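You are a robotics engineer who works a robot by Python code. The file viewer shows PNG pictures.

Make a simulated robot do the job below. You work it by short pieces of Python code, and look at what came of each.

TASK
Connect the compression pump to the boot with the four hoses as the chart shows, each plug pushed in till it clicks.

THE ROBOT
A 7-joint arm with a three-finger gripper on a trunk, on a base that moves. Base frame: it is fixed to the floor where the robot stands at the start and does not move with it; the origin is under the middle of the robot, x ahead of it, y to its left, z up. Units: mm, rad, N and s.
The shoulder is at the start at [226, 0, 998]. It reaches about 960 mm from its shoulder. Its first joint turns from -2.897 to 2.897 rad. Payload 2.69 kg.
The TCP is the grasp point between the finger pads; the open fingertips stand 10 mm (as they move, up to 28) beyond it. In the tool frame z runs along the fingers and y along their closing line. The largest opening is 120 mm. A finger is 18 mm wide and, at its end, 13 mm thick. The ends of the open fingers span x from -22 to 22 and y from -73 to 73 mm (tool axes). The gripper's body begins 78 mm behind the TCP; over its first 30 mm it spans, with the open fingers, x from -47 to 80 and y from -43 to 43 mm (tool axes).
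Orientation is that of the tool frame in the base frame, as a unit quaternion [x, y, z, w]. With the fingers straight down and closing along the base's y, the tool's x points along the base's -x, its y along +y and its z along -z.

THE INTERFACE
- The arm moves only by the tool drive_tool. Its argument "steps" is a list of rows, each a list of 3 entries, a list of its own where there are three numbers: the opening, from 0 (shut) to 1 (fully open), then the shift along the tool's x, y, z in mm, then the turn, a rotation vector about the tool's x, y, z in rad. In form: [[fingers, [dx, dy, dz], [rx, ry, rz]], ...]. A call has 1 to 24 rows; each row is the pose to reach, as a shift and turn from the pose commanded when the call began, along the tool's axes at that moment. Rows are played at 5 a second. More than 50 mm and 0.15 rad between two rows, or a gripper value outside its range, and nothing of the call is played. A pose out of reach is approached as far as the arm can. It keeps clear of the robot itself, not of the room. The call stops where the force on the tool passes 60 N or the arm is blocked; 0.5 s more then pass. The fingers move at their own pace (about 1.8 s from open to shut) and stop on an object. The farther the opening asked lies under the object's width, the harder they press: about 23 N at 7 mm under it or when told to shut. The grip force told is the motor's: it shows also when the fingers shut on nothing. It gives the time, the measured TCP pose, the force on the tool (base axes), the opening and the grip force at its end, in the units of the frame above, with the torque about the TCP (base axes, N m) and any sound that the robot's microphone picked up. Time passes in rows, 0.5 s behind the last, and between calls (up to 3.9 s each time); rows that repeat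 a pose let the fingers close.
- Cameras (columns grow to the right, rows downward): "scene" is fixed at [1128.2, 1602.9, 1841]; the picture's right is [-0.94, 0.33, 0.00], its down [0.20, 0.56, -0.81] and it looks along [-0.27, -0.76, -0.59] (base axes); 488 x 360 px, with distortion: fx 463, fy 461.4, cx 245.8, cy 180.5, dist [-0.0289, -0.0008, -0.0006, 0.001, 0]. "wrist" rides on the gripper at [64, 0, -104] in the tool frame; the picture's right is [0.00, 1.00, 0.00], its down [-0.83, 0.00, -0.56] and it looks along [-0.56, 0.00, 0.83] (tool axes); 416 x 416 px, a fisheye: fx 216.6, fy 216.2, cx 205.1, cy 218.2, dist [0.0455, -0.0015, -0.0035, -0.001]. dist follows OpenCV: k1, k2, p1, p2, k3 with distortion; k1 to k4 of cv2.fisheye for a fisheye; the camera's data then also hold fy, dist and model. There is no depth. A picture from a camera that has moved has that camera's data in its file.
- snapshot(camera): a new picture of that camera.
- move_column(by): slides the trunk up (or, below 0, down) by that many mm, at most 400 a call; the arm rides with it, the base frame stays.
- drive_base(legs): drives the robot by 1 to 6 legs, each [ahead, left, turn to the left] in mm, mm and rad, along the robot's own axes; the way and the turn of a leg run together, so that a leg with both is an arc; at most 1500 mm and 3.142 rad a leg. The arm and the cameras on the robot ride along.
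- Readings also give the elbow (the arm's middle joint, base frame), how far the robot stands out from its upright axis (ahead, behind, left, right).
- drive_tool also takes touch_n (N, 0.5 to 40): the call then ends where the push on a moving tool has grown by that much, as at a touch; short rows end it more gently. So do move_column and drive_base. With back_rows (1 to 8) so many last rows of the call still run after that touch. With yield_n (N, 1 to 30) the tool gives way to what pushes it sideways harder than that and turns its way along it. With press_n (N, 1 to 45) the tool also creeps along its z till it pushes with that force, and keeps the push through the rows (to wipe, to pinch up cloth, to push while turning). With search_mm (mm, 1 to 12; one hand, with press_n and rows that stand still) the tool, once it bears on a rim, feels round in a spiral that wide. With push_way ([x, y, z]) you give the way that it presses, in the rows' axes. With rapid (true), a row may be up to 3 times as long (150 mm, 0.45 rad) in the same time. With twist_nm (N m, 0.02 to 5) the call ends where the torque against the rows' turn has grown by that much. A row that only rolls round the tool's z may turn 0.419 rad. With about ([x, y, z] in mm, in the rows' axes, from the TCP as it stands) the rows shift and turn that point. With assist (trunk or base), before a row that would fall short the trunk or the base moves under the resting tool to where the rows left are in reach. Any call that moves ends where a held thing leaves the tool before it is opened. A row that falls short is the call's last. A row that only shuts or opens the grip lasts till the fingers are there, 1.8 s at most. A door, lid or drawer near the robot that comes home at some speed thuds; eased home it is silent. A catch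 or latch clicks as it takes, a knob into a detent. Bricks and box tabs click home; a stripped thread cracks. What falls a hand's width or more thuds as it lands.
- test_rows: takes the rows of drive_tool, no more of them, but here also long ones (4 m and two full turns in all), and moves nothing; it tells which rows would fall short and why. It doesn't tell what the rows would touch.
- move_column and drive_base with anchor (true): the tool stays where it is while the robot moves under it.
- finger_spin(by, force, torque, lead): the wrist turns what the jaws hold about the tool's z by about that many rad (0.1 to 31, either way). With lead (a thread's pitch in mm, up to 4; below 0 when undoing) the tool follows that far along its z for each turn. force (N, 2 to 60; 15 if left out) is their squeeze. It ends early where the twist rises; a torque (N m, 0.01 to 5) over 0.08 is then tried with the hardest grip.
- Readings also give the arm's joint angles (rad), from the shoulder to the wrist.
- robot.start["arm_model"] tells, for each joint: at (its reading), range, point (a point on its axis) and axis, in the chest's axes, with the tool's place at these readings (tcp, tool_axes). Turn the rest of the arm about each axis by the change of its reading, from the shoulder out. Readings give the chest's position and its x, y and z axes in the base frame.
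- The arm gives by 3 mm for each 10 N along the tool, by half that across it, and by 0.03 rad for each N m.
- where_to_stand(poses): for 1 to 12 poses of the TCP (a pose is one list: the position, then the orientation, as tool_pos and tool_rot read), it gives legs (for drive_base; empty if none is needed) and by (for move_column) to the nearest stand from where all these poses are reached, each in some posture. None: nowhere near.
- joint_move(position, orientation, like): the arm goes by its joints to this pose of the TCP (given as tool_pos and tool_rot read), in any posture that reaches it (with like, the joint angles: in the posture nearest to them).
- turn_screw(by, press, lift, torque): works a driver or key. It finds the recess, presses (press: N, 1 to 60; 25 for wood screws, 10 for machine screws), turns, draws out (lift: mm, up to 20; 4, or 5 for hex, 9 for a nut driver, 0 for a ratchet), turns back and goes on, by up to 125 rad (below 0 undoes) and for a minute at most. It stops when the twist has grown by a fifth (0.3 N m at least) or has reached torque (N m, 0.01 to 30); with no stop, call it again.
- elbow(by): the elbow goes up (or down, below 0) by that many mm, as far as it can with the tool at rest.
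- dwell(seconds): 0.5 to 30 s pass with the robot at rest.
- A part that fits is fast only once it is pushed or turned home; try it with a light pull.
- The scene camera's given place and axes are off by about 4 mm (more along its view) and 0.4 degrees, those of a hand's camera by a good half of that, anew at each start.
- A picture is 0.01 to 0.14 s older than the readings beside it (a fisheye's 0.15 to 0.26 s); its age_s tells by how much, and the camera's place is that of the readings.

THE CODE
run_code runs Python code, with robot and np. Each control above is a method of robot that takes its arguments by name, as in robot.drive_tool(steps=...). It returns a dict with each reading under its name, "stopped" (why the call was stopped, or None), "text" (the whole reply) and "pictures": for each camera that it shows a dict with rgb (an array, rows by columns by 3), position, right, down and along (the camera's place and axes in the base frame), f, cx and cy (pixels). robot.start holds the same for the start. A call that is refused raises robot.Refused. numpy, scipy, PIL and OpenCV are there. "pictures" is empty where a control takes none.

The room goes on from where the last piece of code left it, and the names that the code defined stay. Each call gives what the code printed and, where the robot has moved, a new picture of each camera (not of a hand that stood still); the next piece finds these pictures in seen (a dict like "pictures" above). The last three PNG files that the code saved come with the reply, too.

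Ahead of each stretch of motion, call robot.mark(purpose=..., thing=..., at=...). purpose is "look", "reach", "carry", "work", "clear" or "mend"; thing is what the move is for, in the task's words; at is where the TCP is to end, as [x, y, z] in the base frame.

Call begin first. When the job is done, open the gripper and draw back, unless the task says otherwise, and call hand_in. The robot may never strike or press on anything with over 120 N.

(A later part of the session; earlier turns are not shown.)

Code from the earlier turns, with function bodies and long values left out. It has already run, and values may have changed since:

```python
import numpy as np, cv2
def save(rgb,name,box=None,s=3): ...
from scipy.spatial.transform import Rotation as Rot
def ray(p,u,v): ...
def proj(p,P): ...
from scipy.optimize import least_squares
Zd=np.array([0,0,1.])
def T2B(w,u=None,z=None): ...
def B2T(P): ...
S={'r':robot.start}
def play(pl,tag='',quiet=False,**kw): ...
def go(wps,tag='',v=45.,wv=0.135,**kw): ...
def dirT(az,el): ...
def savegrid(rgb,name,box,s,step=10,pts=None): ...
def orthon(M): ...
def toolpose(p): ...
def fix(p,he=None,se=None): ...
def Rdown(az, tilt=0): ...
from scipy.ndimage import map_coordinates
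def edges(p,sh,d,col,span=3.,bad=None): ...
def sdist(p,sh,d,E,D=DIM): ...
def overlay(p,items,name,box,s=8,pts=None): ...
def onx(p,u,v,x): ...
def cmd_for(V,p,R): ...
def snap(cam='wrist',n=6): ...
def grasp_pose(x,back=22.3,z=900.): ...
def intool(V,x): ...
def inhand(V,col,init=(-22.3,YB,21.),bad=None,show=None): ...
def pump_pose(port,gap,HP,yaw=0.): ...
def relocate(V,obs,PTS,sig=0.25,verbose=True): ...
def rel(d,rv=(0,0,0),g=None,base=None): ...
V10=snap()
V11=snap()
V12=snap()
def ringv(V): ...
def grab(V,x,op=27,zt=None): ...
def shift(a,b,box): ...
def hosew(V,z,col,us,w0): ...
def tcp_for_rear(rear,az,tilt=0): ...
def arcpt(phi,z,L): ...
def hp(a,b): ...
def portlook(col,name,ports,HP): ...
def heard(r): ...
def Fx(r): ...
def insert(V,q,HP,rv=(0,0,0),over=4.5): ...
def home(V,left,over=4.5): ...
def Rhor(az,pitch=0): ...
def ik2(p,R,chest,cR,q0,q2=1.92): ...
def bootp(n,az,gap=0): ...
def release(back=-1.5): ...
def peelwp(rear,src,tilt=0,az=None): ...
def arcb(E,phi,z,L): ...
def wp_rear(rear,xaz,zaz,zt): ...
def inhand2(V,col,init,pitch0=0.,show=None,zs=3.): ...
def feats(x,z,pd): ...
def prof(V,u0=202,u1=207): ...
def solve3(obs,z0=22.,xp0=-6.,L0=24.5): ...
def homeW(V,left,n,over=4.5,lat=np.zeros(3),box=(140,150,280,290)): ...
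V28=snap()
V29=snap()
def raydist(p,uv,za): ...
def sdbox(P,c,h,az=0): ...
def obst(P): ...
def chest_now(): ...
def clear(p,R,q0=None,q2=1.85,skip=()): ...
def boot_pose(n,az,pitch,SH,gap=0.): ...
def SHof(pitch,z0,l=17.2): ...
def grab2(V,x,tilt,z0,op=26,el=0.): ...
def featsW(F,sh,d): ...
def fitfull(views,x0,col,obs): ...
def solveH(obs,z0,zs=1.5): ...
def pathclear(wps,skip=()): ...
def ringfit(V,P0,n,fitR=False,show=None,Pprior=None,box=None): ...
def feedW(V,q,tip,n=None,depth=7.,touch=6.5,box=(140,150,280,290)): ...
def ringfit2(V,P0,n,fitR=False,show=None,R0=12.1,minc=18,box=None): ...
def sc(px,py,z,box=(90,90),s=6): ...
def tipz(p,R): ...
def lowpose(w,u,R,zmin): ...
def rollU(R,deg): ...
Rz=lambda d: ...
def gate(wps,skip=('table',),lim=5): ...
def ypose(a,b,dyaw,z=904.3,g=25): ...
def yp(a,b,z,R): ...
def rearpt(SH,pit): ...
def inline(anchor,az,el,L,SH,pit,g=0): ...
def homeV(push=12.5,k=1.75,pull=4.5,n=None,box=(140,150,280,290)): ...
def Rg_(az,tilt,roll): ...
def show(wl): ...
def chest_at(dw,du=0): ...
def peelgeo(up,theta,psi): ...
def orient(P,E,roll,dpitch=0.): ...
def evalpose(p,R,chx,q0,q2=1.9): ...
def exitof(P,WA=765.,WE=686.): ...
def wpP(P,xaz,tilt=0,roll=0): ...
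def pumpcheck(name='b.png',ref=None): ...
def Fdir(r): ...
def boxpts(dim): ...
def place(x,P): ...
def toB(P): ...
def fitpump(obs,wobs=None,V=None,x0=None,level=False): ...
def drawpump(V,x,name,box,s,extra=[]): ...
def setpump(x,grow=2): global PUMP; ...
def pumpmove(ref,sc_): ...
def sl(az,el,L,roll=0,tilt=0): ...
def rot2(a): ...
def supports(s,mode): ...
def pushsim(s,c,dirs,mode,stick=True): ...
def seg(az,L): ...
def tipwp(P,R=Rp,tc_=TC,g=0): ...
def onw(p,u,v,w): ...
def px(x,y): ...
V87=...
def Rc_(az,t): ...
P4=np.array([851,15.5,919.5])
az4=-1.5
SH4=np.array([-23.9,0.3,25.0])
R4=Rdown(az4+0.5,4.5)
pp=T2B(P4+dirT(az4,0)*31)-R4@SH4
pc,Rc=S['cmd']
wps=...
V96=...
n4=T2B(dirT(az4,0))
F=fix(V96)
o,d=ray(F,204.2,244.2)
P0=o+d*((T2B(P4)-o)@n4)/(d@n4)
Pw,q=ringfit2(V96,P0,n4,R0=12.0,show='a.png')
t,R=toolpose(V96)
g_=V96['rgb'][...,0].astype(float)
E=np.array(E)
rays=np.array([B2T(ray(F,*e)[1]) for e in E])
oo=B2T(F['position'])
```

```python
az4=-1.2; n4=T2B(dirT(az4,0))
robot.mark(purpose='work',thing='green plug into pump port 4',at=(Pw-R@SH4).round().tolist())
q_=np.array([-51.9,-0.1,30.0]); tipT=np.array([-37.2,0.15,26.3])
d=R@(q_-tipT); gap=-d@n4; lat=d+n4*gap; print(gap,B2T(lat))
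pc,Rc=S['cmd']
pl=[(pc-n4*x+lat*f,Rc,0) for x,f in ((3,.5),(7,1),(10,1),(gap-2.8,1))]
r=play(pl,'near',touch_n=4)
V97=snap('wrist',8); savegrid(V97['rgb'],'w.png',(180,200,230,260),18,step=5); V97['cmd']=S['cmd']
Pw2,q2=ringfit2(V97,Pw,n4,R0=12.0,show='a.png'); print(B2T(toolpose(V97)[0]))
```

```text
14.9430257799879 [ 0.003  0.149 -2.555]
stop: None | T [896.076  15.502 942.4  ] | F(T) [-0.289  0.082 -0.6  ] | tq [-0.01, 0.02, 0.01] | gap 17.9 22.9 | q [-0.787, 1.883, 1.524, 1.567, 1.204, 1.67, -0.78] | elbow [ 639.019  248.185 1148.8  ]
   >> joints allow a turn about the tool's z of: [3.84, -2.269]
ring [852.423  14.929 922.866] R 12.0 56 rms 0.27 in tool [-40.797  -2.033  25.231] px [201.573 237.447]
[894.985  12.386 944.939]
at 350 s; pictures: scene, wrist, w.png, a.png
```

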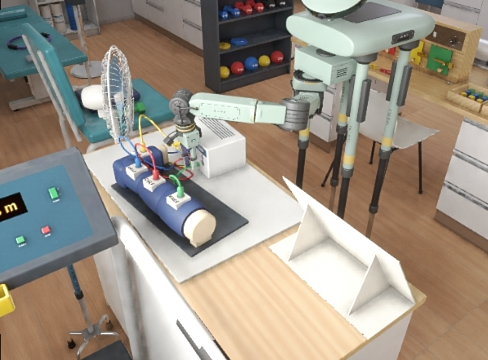

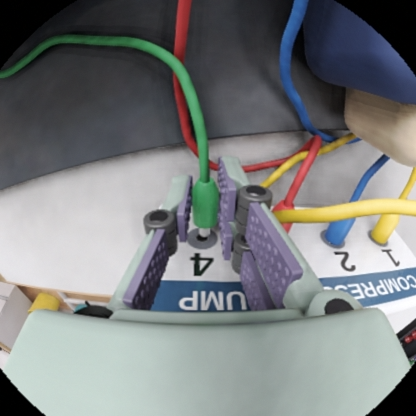

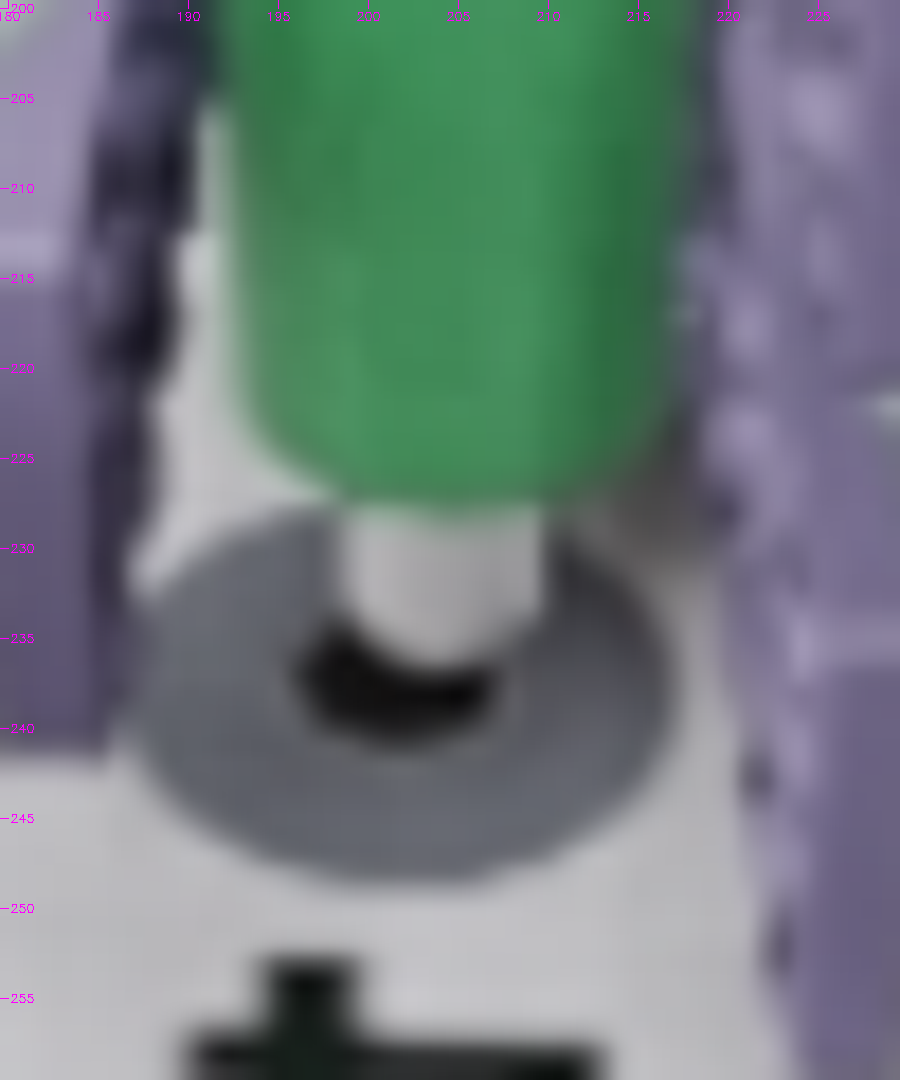

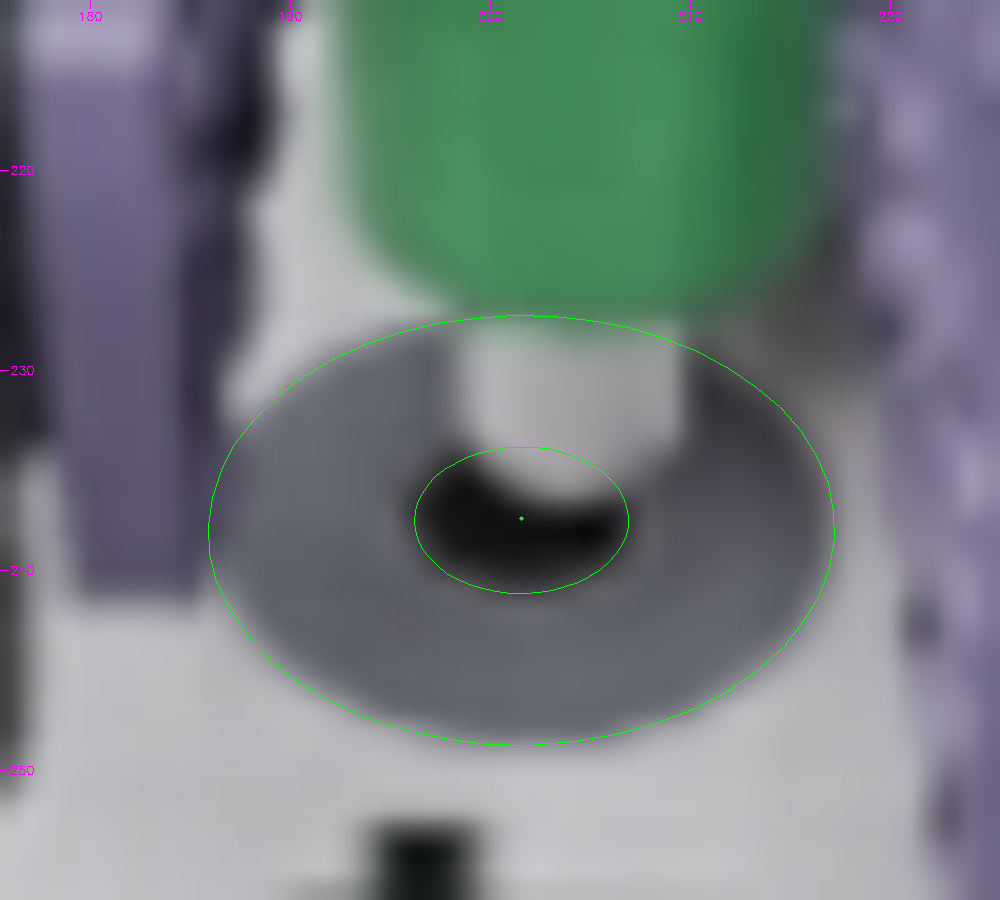

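```python
def bandrow(V,u0,lo=255,hi=300):
    g_=V['rgb'][...,0].astype(float);out=[]
    for u in np.arange(u0-8,u0+8.1,2):
        ys=np.arange(lo,hi,.1);col=map_coordinates(g_,[ys,np.full(len(ys),u)],order=1);b=map_coordinates(V['rgb'][...,2].astype(float),[ys,np.full(len(ys),u)],order=1)
        blue=np.nonzero((b-col>35)&(col<90))[0]
        if not len(blue): continue
        i0=blue[0];hi_=col[max(i0-40,0):i0-25].mean();lo_=col[i0+8:i0+18].mean()
        j=i0-25+np.nonzero(col[i0-25:i0+18]<(hi_+lo_)/2)[0][0];out.append((u,ys[j]))
    return np.mean(out,0)
for k,Pg,nn in (('V9',(849,-26,926),0.9),('V18',(851,-139,926),0.9),('V96',(853,13,919),-1.2),('V97',(852.4,15,922.5),-1.2),('V10',(849,-26,926),0.9)):
    V=globals()[k];n_=T2B(dirT(nn,0))
    try:
        if k in('V9','V18'):
            F=fix(V);o,d=ray(F,*{'V9':(203.2,243.6),'V18':(202,242.8)}[k]);P0=o+d*((T2B(np.array(Pg,float))-o)@n_)/(d@n_)
        else: P0=T2B(np.array(Pg,float))
        P,qq=ringfit2(V,P0,n_,R0=12.0)
        F=fix(V);c=proj(F,P)[0];b=bandrow(V,c[0]);o,d=ray(F,*b);X=o+d*((P-o)@n_)/(d@n_)
        print('   ',k,'band',b,'h',(X-P)[2].round(2),'range',np.linalg.norm(P-o).round(1))
    except Exception as e: print(k,e)
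```

```text
ring [849.588 -27.164 925.43 ] R 12.0 76 rms 0.38 in tool [-45.033  -0.676  22.542] px [203.391 243.91 ]
    V9 band [203.391 285.256] h 40.22 range 166.8
ring [ 851.16  -138.008  926.155] R 12.0 70 rms 0.24 in tool [-45.564  -1.685  24.247] px [202.104 243.006]
    V18 band [201.247 285.214] h 41.58 range 168.4
ring [852.726  12.789 918.948] R 12.0 83 rms 0.3 in tool [-52.699  -0.248  30.955] px [204.048 244.311]
    V96 band [204.048 285.822] h 40.67 range 178.1
ring [852.421  14.929 922.863] R 12.0 56 rms 0.27 in tool [-40.8    -2.033  25.234] px [201.573 237.447]
    V97 band [201.573 280.556] h 40.13 range 166.1
ring [847.41  -27.326 923.579] R 12.0 26 rms 0.12 in tool [-29.721   0.465  24.407] px [204.741 226.389]
    V10 band [204.741 267.456] h 41.2 range 158.7
at 350 s; pictures: none, as the robot has not moved
```

```python
t,R=toolpose(V97)
d=R@(np.array([-41.7,-2.15,26.2])-np.array([-37.2,-0.25,26.3])); gap=-d@n4; lat=d+n4*gap; print(gap,B2T(lat))
pc,Rc=S['cmd']
pl=[(pc-n4*x+lat*f,Rc,0) for x,f in ((0.5,1),(1.5,1),(3,1),(4.5,1),(6,1),(7.5,1),(9,1),(10.5,1))]
scA=snap('scene',6)
r=play(pl,'feed',touch_n=7)
V98=snap('wrist',8); savegrid(V98['rgb'],'w.png',(180,200,230,280),14,step=5); V98['cmd']=S['cmd']
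Pw3,q3=ringfit2(V98,Pw2,n4,R0=12.0,show='a.png'); print(B2T(toolpose(V98)[0]), bandrow(V98,204))
```

```text
4.4962851572153655 [0.039 1.86  0.44 ]
stop: stopped in row 8: the force on the tool changed by as much as was asked; the commanded pose now lies on the row's line, as far along as the tool got | T [886.792  15.011 943.7  ] | F(T) [0.643 1.169 0.6  ] | tq [0.02, 0.0, -0.03] | gap 17.9 22.4 | q [-0.81, 1.887, 1.517, 1.604, 1.201, 1.663, -0.796] | elbow [ 631.788  250.543 1154.6  ]
   >> joints allow a turn about the tool's z of: [3.84, -2.269]
   >> stopped in row 8: the force on the tool changed by as much as was asked; the commanded pose now lies on the row's line, as far along as the tool got
ring [854.011  15.395 920.535] R 12.0 27 rms 0.1 in tool [-31.217   0.391  25.741] px [204.651 226.962]
[886.977  15.32  943.999] [204.    269.844]
at 353 s; pictures: scene, wrist, w.png, a.png
```

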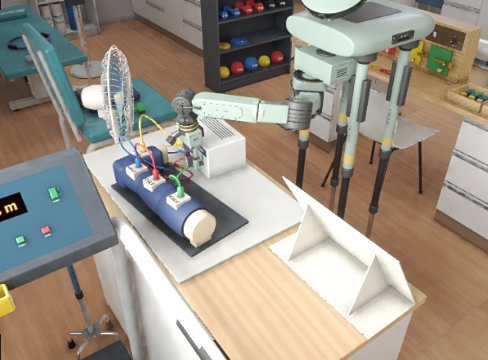

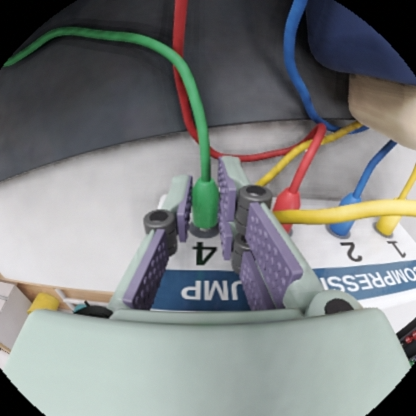

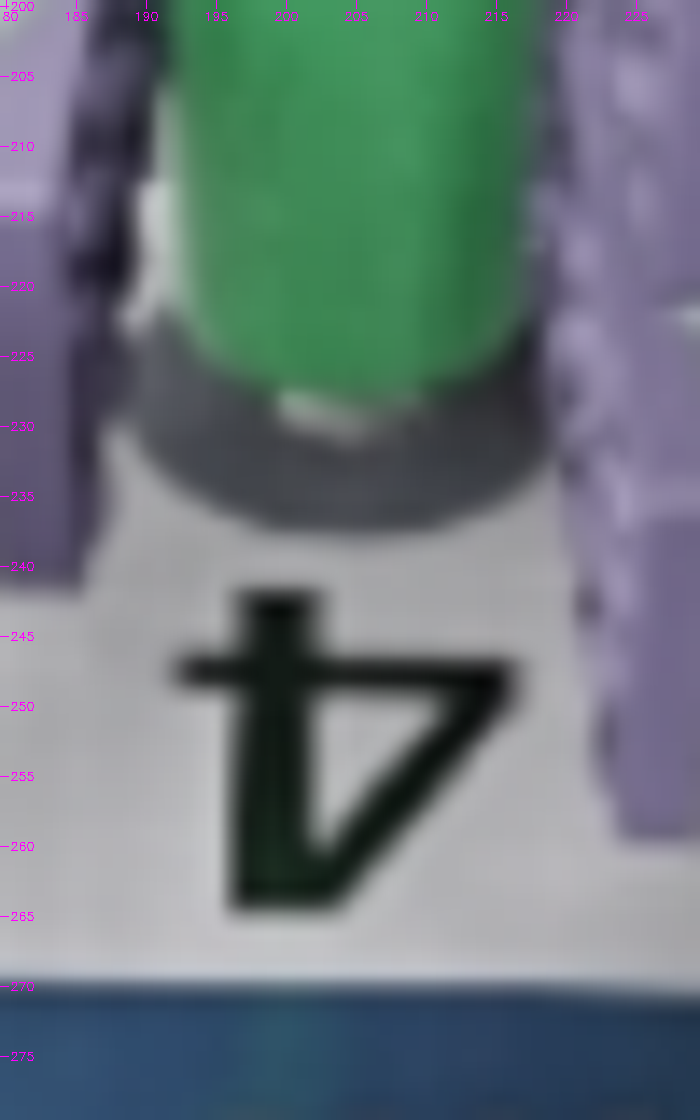

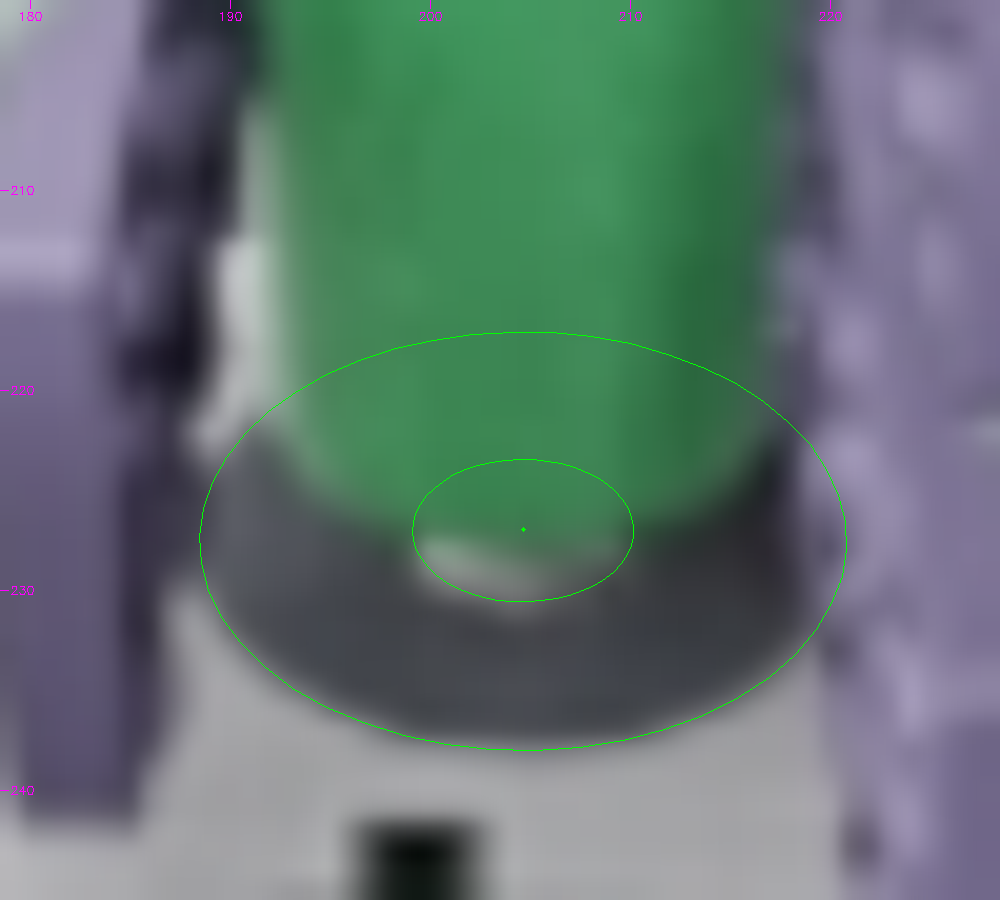

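```python
pc,Rc=S['cmd'];t0=toolpose(V98)[0]
r=play([(pc-n4*x-Zd*0.5*min(1,x/4),Rc,0) for x in np.linspace(0,12,6)[1:]],'home',touch_n=25)
print(heard(r))
V99=snap('wrist',8); savegrid(V99['rgb'],'w.png',(180,200,230,280),14,step=5); V99['cmd']=S['cmd']
print('moved',B2T(toolpose(V99)[0]-t0),bandrow(V99,204))
scB=pumpcheck('b.png',scA)
```

```text
stop: None | T [877.172  17.006 943.3  ] | F(T) [ 7.211  0.142 -0.7  ] | tq [0.01, -0.16, 0.04] | gap 17.9 22.5 | q [-0.838, 1.894, 1.503, 1.651, 1.196, 1.655, -0.817] | elbow [ 626.216  259.498 1154.8  ]
   >> joints allow a turn about the tool's z of: [3.84, -2.269]
[]
moved [-9.295  0.595  0.233] [204.  267.4]
port4 [0.045, 2.428] vents [-0.044, -3.865] band [-1.977, -17.193] right edge [0.022, -0.585] green+ [0.0, -0.265]
at 354 s; pictures: scene, wrist, w.png, b.png
```

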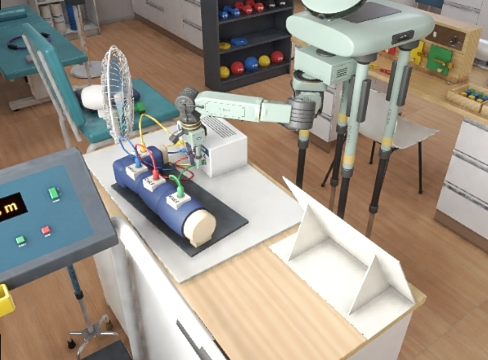

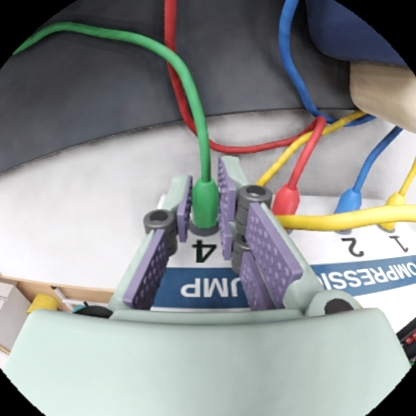

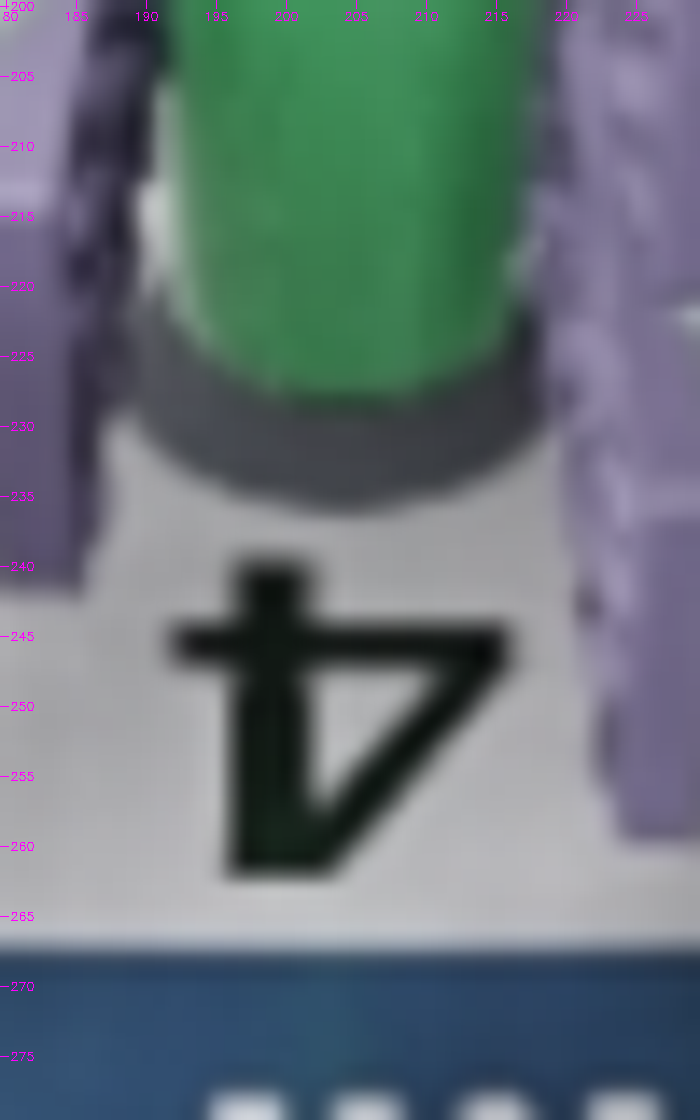

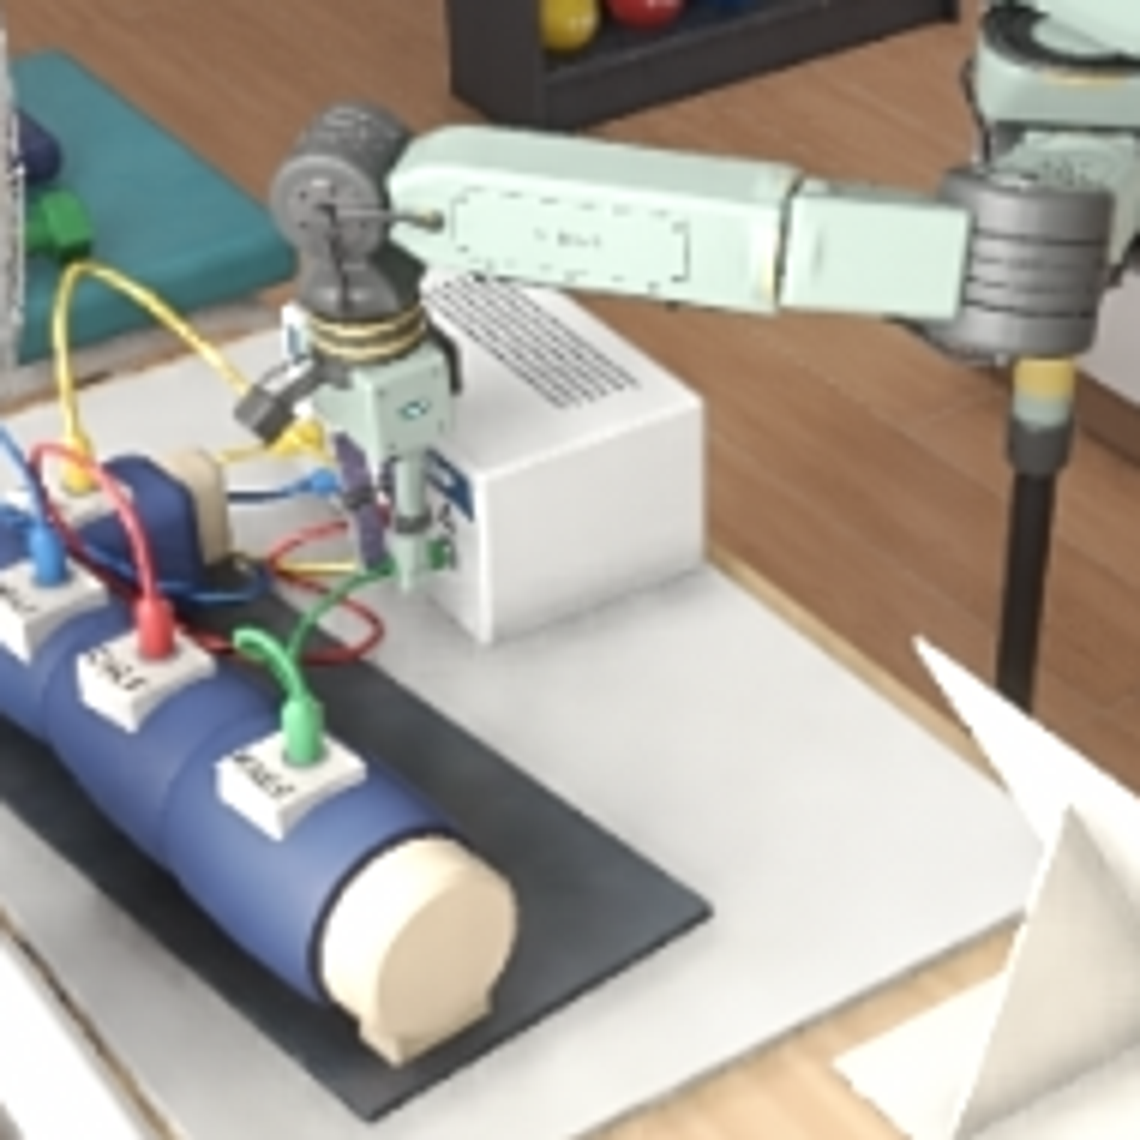

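```python
V100=snap('wrist',8); print(bandrow(V100,204),bandrow(V99,204),bandrow(V98,204))
for V in (V98,V100,V11,V12,V10,V28,V29):
    try: ringfit2(V,toolpose(V)[0]+toolpose(V)[1]@np.array([-27,0,24.5]),n4,R0=12.0); print('   band',bandrow(V,204,lo=250))
    except Exception as e: print(e)
print(r['text'])
```

```text
[204.  267.4] [204.  267.4] [204.    269.844]
ring [854.187  15.407 920.72 ] R 12.0 26 rms 0.1 in tool [-31.055   0.376  25.544] px [204.631 226.942]
   band [204.    269.844]
ring [841.655  16.535 915.12 ] R 12.0 29 rms 0.12 in tool [-34.084  -0.212  31.369] px [203.888 225.66 ]
   band [204.  267.4]
ring [847.777 -27.667 926.715] R 12.0 26 rms 0.25 in tool [-23.624   0.151  20.583] px [204.243 222.578]
   band [204.    267.733]
ring [847.149 -27.344 923.722] R 12.0 25 rms 0.2 in tool [-25.173   0.084  24.277] px [204.17  221.399]
   band [204.    262.556]
ring [847.092 -26.908 923.18 ] R 12.0 26 rms 0.12 in tool [-30.032   0.039  24.804] px [204.163 226.417]
   band [204.    267.467]
ring [839.019 -86.005 926.725] R 12.0 30 rms 0.13 in tool [-31.754  -0.386  32.213] px [203.636 222.562]
   band [204.    272.144]
matmul: Input operand 1 has a mismatch in its core dimension 0, with gufunc signature (n?,k),(k,m?)->(n?,m?) (size 3 is different from 0)
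time: 354.2
tool_pos: [839.4, 255.2, 943.3]
tool_rot: [0.991, 0.13, -0.033, 0.004]
contact_force: [6.9, 2.1, -0.7]
torque: [0.05, -0.15, 0.04]
finger_gap: 17.9
grasp_force: 22.5
joint angles: [-0.838, 1.894, 1.503, 1.651, 1.196, 1.655, -0.817]
elbow: [531.9, 420.2, 1154.8]
joints allow a turn about the tool's z of: [3.84, -2.269]
trunk travel left (down, up): [-615.0, -2.0]
robot x, y, heading: [131.9, 70.0, 0.279]
stands out: [827.0, 306.0, 306.0, 306.0]
chest position: [253.0, 102.6, 1038.5]
chest axes: [[0.9622, 0.2724, -0.0005], [-0.2724, 0.9622, 0.0], [0.0004, 0.0002, 1.0]]
at 354 s; pictures: none, as the robot has not moved
```

```python
pc,Rc=S['cmd'];t0=toolpose(V100)[0]
side=T2B(dirT(az4-90,0))
pl=[(pc-n4*x-Zd*dz+side*s,Rc,0) for x,dz,s in ((0,2,0.2),(0,3.8,0.3),(2.5,4,0.3),(5,4,0.3),(6.5,4,0.3))]
r=play(pl,'home',touch_n=25)
print(heard(r))
V101=snap('wrist',8); savegrid(V101['rgb'],'w.png',(180,170,230,280),10,step=5); V101['cmd']=S['cmd']
print('moved',B2T(toolpose(V101)[0]-t0),bandrow(V101,204,lo=250))
scC=pumpcheck('b.png',scB)
```

```text
stop: None | T [872.215  16.018 941.5  ] | F(T) [8.801 1.355 2.1  ] | tq [0.0, -0.09, -0.04] | gap 17.9 23.0 | q [-0.848, 1.892, 1.503, 1.677, 1.196, 1.648, -0.831] | elbow [ 621.594  262.261 1153.9  ]
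   >> joints allow a turn about the tool's z of: [3.84, -2.269]
[]
moved [-6.705 -1.452 -1.951] [204.  270.9]
port4 [1.125, 0.676] vents [1.009, -0.19] band [0.0, 0.0] right edge [0.64, -0.282] green+ [0.001, 0.438]
at 356 s; pictures: scene, wrist, w.png, b.png
```

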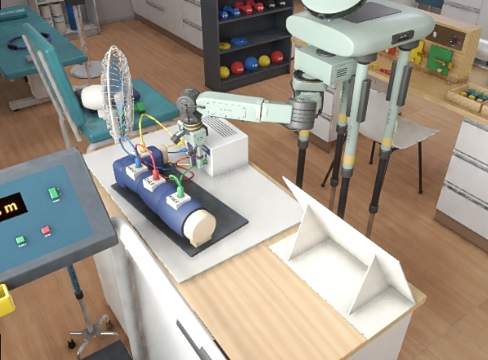

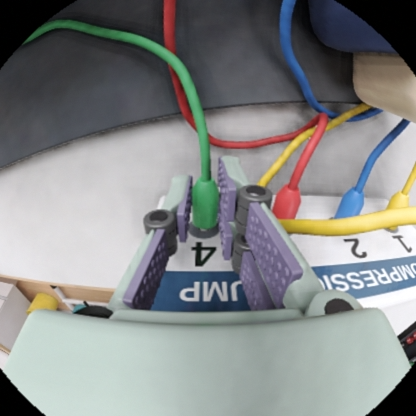

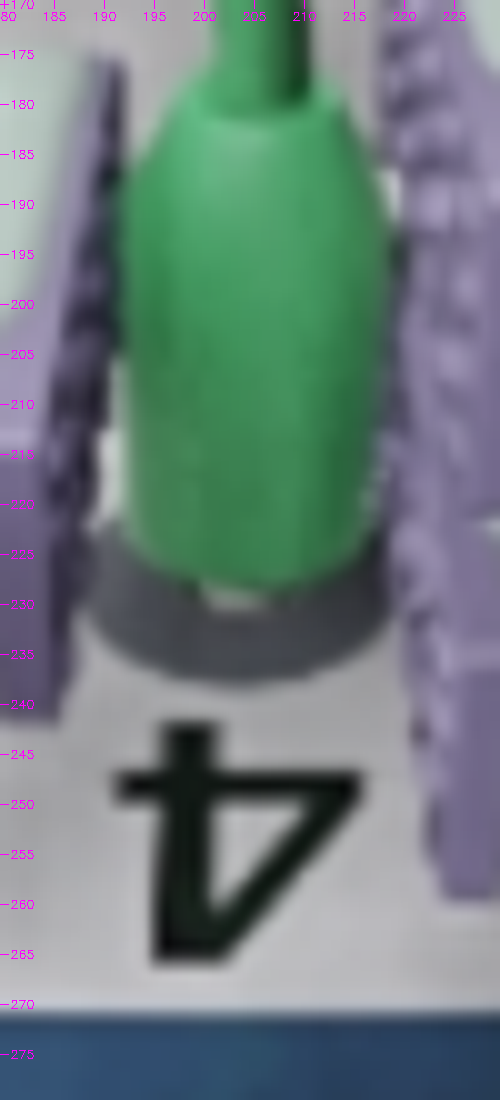

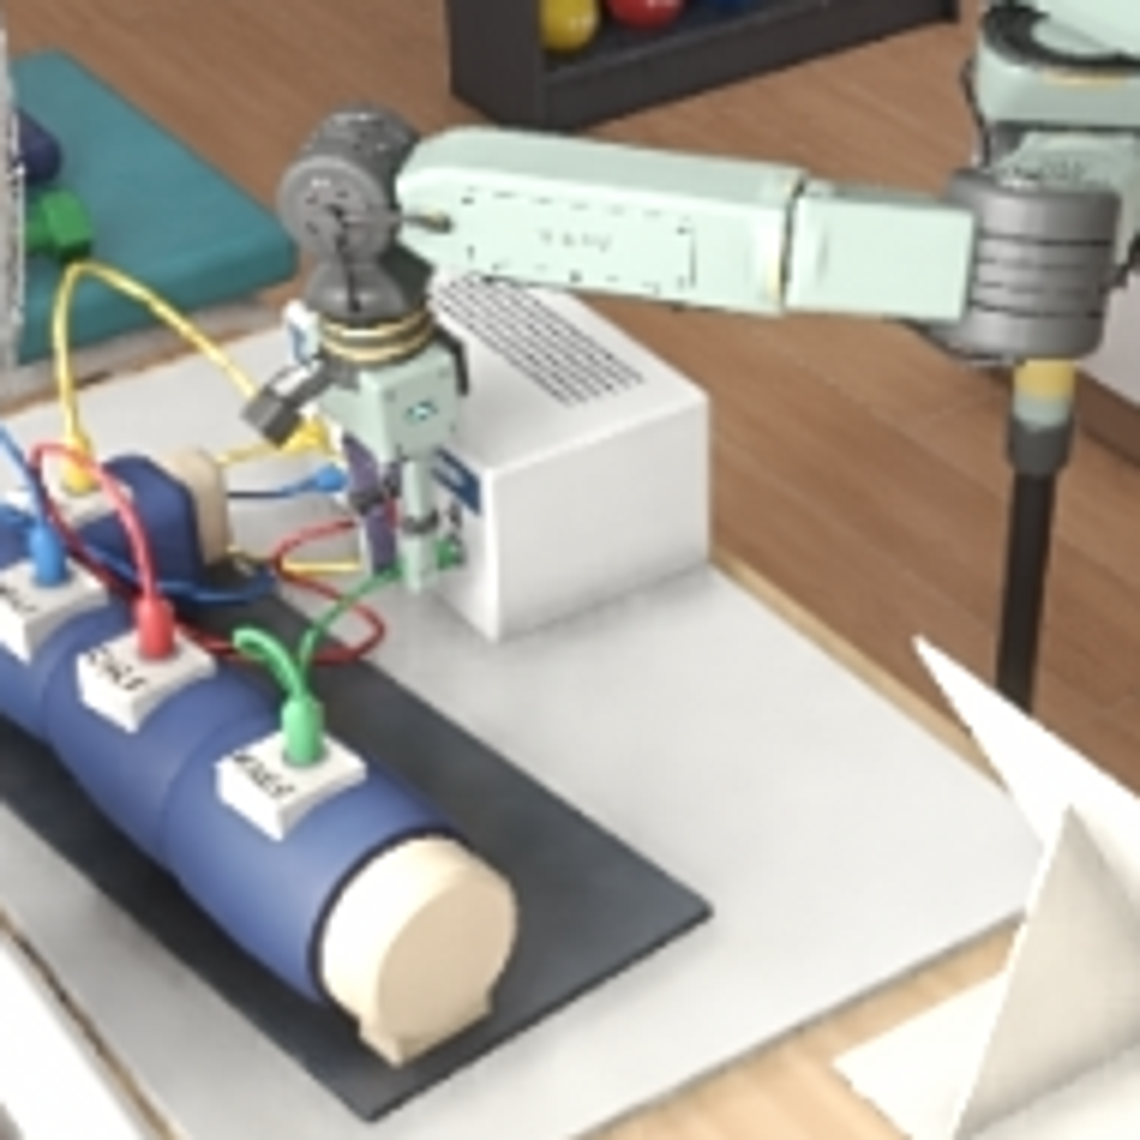

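```python
from scipy.ndimage import gaussian_filter
def camT(V):
    # camera in tool frame
    F=fix(V);t,R=toolpose(V);return F,t,R
F8,t8,R8=camT(V98)
ring_t=np.array([-31.2,0.39,25.7]); Pw8=t8+R8@ring_t
ex=T2B(dirT(az4,0));ey=T2B(dirT(az4+90,0));ez=Zd
ys,zs=np.meshgrid(np.arange(-200,36,0.6),np.arange(8,70,0.6))
Pl=Pw8+ys[...,None]*ey+zs[...,None]*ez
uv=proj(F8,Pl.reshape(-1,3)).reshape(ys.shape+(2,))
def gray(V): return gaussian_filter(V['rgb'][...,0].astype(float),0.6)
def okmask(uv):
    u,v=uv[...,0],uv[...,1]
    a=(u>172)&(u<219)&(v>231)&(v<305)|((u>160)&(u<232)&(v>268)&(v<305))
    b=(u>312)&(u<392)&(v>240)&(v<288)&((u-208)**2+(v-212)**2<205**2)
    return a|b
T0=map_coordinates(gray(V98),[uv[...,1],uv[...,0]],order=1); m=okmask(uv)&(zs>11)
loc=np.stack([0*ys,ys,zs],-1)[m];T0m=T0[m];grp=(ys[m]<-50)
Rf8=R8.T@np.c_[ex,ey,ez]
def facefit(V,x0=np.zeros(6),sig=(2.5,1.2,0.6)):
    F,t,R=camT(V);x=np.array(x0,float)
    for sg in sig:
        G=gaussian_filter(V['rgb'][...,0].astype(float),sg);Tm=map_coordinates(gaussian_filter(V98['rgb'][...,0].astype(float),sg),[uv[...,1][m],uv[...,0][m]],order=1)
        def P_(x): return t+(ring_t+Rf8@x[:3]+loc@(Rf8@Rot.from_rotvec(np.radians(x[3:])).as_matrix()).T)@R.T
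        w=okmask(proj(F,P_(x))).astype(float)
        def f(x):
            q=proj(F,P_(x));I=map_coordinates(G,[q[:,1],q[:,0]],order=1);o=[]
            for g_ in (grp,~grp):
                s=g_&(w>0);A=np.c_[I[s],np.ones(s.sum()),I[s]*loc[s,2]/50];k=np.linalg.lstsq(A,Tm[s],rcond=None)[0];o.append(A@k-Tm[s])
            return np.concatenate(o)
        s=least_squares(f,x,loss='soft_l1',f_scale=8,x_scale=1,diff_step=None,jac='3-point');x=s.x
    return x,np.sqrt(np.mean(s.fun**2))
for k,x0 in (('V97',[-10,2,0,0,0,0]),('V99',[2,0,0,0,0,2]),('V101',[2,0,2,0,0,3])):
    print(k,*facefit(globals()[k],x0))
```

```text
V97 [-9.474  1.998  1.14   0.002 -0.247  0.273] 13.209716799282337
V99 [ 0.909  0.164 -0.946 -0.055  0.478  1.475] 7.458206986904864
V101 [ 1.584  0.534  1.976 -0.11   0.31   2.366] 7.923135357104647
at 356 s; pictures: none, as the robot has not moved
```

```python
pc,Rc=S['cmd'];t,R=toolpose(V101)
piv=pc+Rc@np.array([-30,0,25.5])
def yawed(a):
    Q=Rot.from_rotvec(Zd*np.radians(a)).as_matrix();return piv+Q@(pc-piv),Q@Rc
pl=[(yawed(a)[0]-Zd*dz,yawed(a)[1],0) for a,dz in ((1.2,1.5),(2.3,3.0),(2.3,3.0),(2.3,3.0),(2.3,3.0))]
r=play(pl,'bear',touch_n=14)
print(heard(r))
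V102=snap('wrist',8); savegrid(V102['rgb'],'w.png',(180,170,230,280),10,step=5); V102['cmd']=S['cmd']
print('moved',B2T(toolpose(V102)[0]-t)); print(facefit(V102,[2,0,3,0,0,0]))
```

```text
stop: None | T [871.375  17.087 940.   ] | F(T) [6.757 0.374 5.8  ] | tq [0.01, -0.04, 0.01] | gap 17.9 23.2 | q [-0.852, 1.892, 1.508, 1.676, 1.19, 1.644, -0.862] | elbow [ 622.282  261.755 1156.7  ]
   >> mean force: [6.9, 2.81, 4.97]
   >> joints allow a turn about the tool's z of: [3.84, -2.269]
[]
moved [-0.26   1.212 -2.361]
(array([ 1.639,  0.252,  2.909, -0.058,  0.102,  0.479]), np.float64(7.03505973244132))
at 357 s; pictures: scene, wrist, w.png
```

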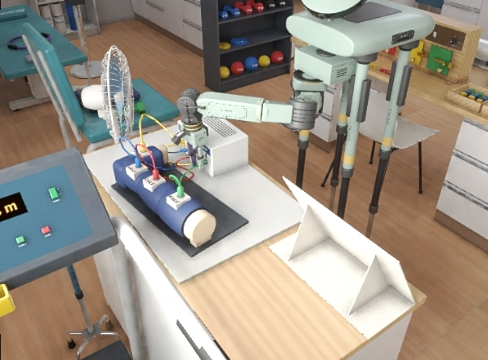

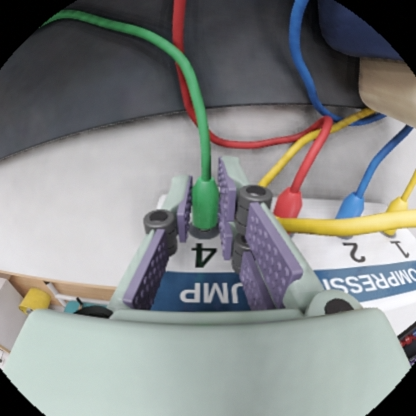

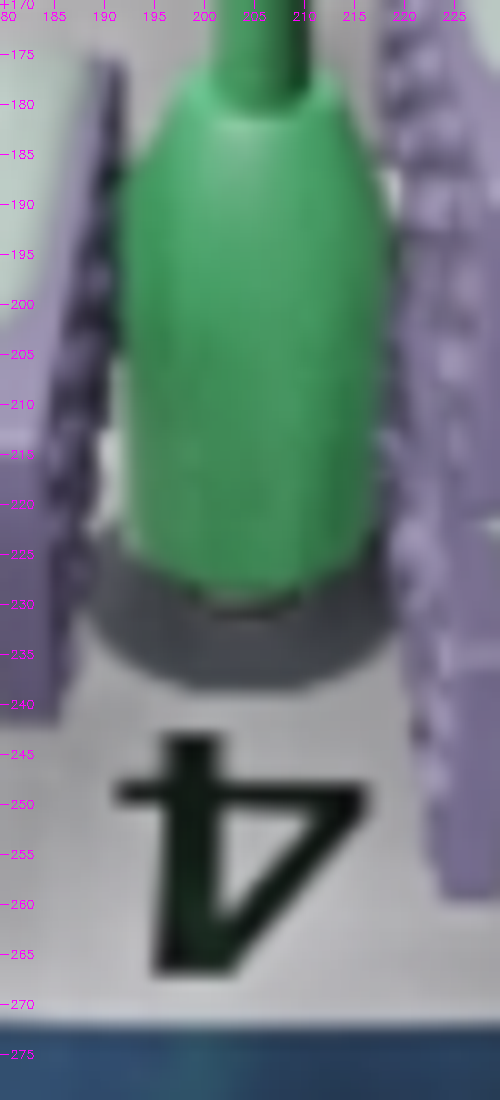

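```python
pc,Rc=S['cmd'];t0=toolpose(V102)[0]
az4=1.3; n4=T2B(dirT(az4,0)); side=T2B(dirT(az4-90,0))
pl=[(pc-n4*x-Zd*dz+side*s,Rc,0) for x,dz,s in ((0,2,1.0),(1.5,3,1.6),(4,3,1.6),(6.5,3,1.6))]
r=play(pl,'home',touch_n=25)
print(heard(r))
V103=snap('wrist',8); savegrid(V103['rgb'],'w.png',(180,170,230,280),10,step=5); V103['cmd']=S['cmd']
print('moved',B2T(toolpose(V103)[0]-t0)); print(facefit(V103,[3,0,3.5,0,0,0.5]))
scD=pumpcheck('b.png',scC)
```

```text
stop: None | T [864.244  17.962 937.6  ] | F(T) [9.059 2.633 1.3  ] | tq [0.06, -0.17, -0.01] | gap 17.9 22.4 | q [-0.866, 1.894, 1.504, 1.703, 1.192, 1.634, -0.876] | elbow [ 620.896  266.408 1152.3  ]
   >> joints allow a turn about the tool's z of: [3.84, -2.269]
[]
moved [-5.533  0.788 -1.704]
(array([ 2.466,  0.408,  5.458, -0.023,  0.413,  1.217]), np.float64(8.75236161377731))
port4 [0.003, -0.005] vents [0.54, -0.672] band [2.021, 0.351] right edge [0.103, -0.382] green+ [0.0, 0.205]
at 359 s; pictures: scene, wrist, w.png, b.png
```

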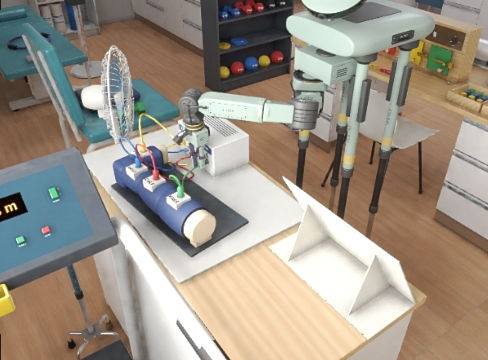

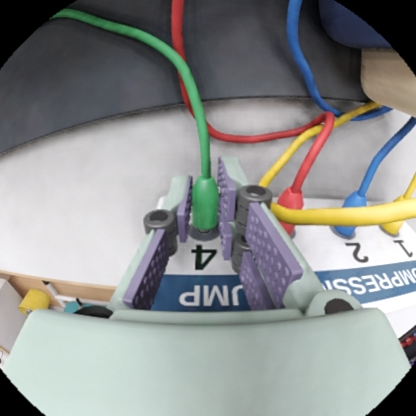

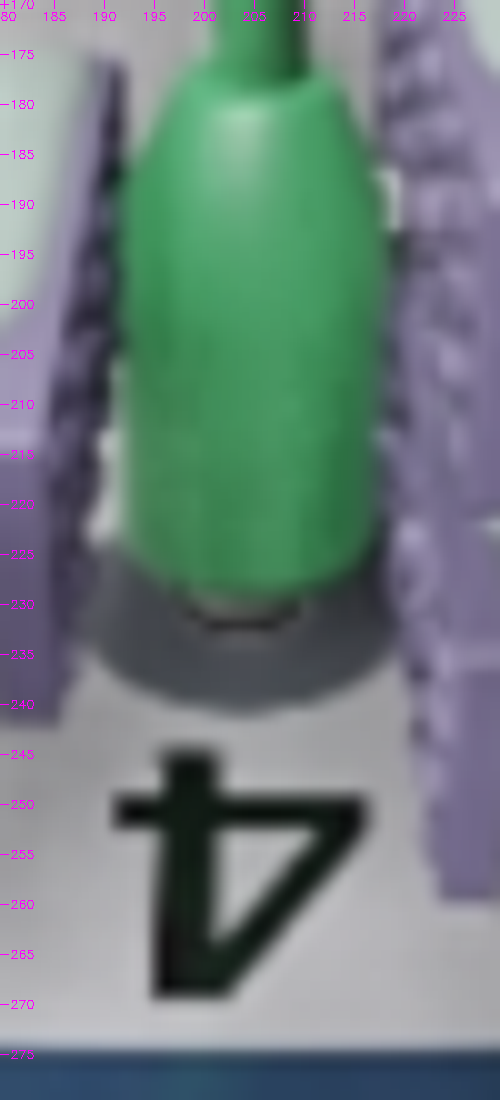

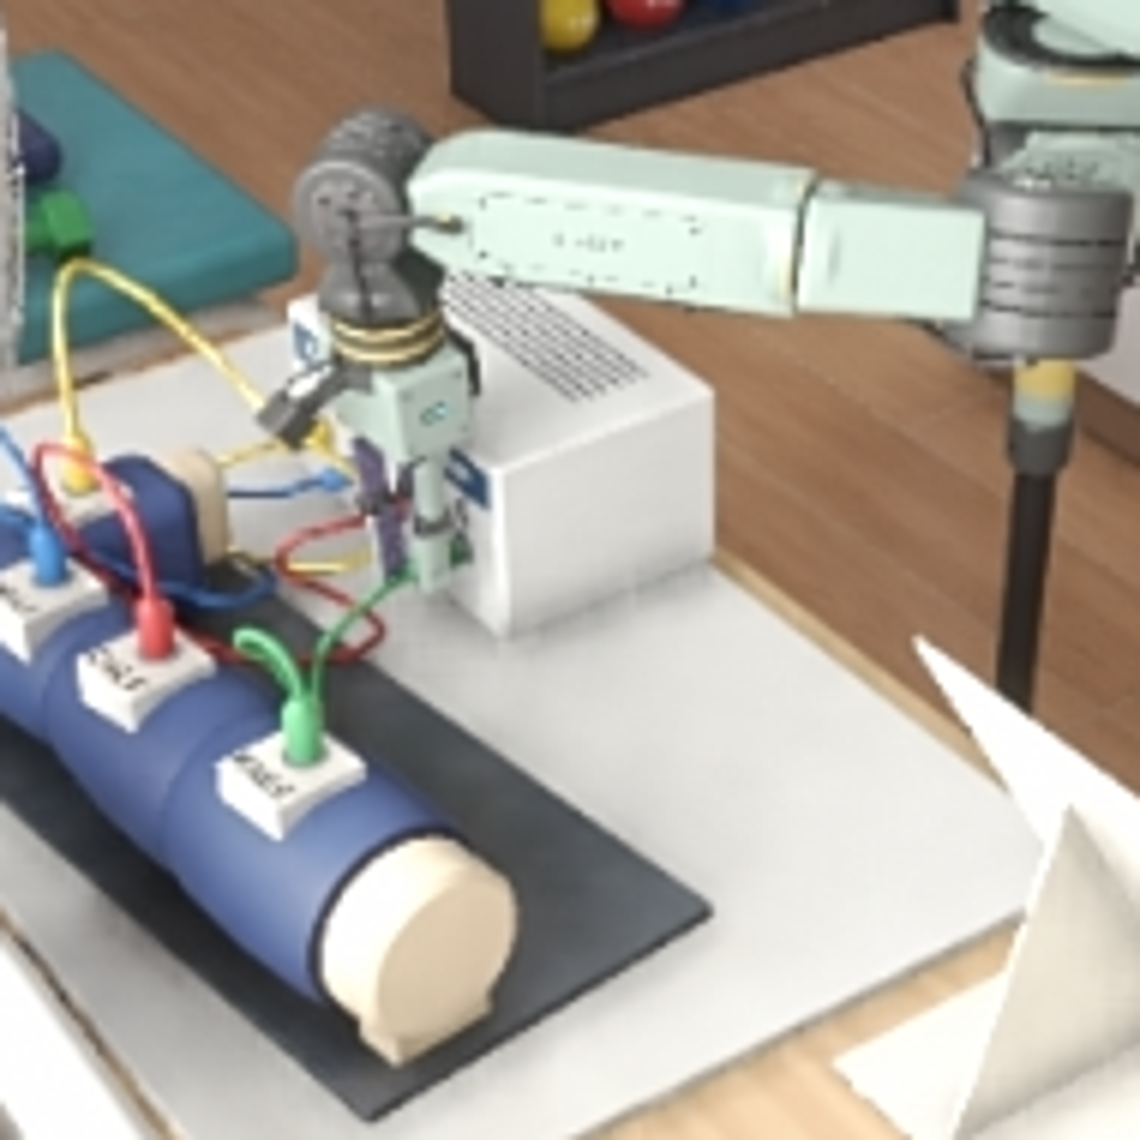

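```python
scD=snap('scene',24)
t,R=toolpose(V103)
def boxlines(x0,x1,y0,y1,z0,z1,t,R,Fc):
    it=[]
    C=lambda x,y,z:t+R@np.array([x,y,z],float)
    for z in (z0,z1):
        q=proj(Fc,np.array([C(x0,y0,z),C(x1,y0,z),C(x1,y1,z),C(x0,y1,z)]));it.append(q)
    for x in (x0,x1):
        for y in (y0,y1): it.append(proj(Fc,np.array([C(x,y,z0),C(x,y,z1)])))
    return it
Fs=fix(scD)
overlay(scD,boxlines(-47,47,-43,43,-78,-108,t,R,Fs)+boxlines(-9,9,-22,-9,0,30,t,R,Fs),'a.png',(168,105,228,175),16)
save(scD['rgb'],'b.png',(168,105,228,175),16)
t7,R7=toolpose(V87)
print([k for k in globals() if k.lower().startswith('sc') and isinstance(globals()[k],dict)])
```

```text
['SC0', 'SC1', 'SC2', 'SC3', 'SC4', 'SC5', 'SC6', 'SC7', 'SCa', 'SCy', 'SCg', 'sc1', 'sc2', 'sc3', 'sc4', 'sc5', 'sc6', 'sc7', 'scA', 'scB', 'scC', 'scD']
at 359 s; pictures: a.png, b.png
```

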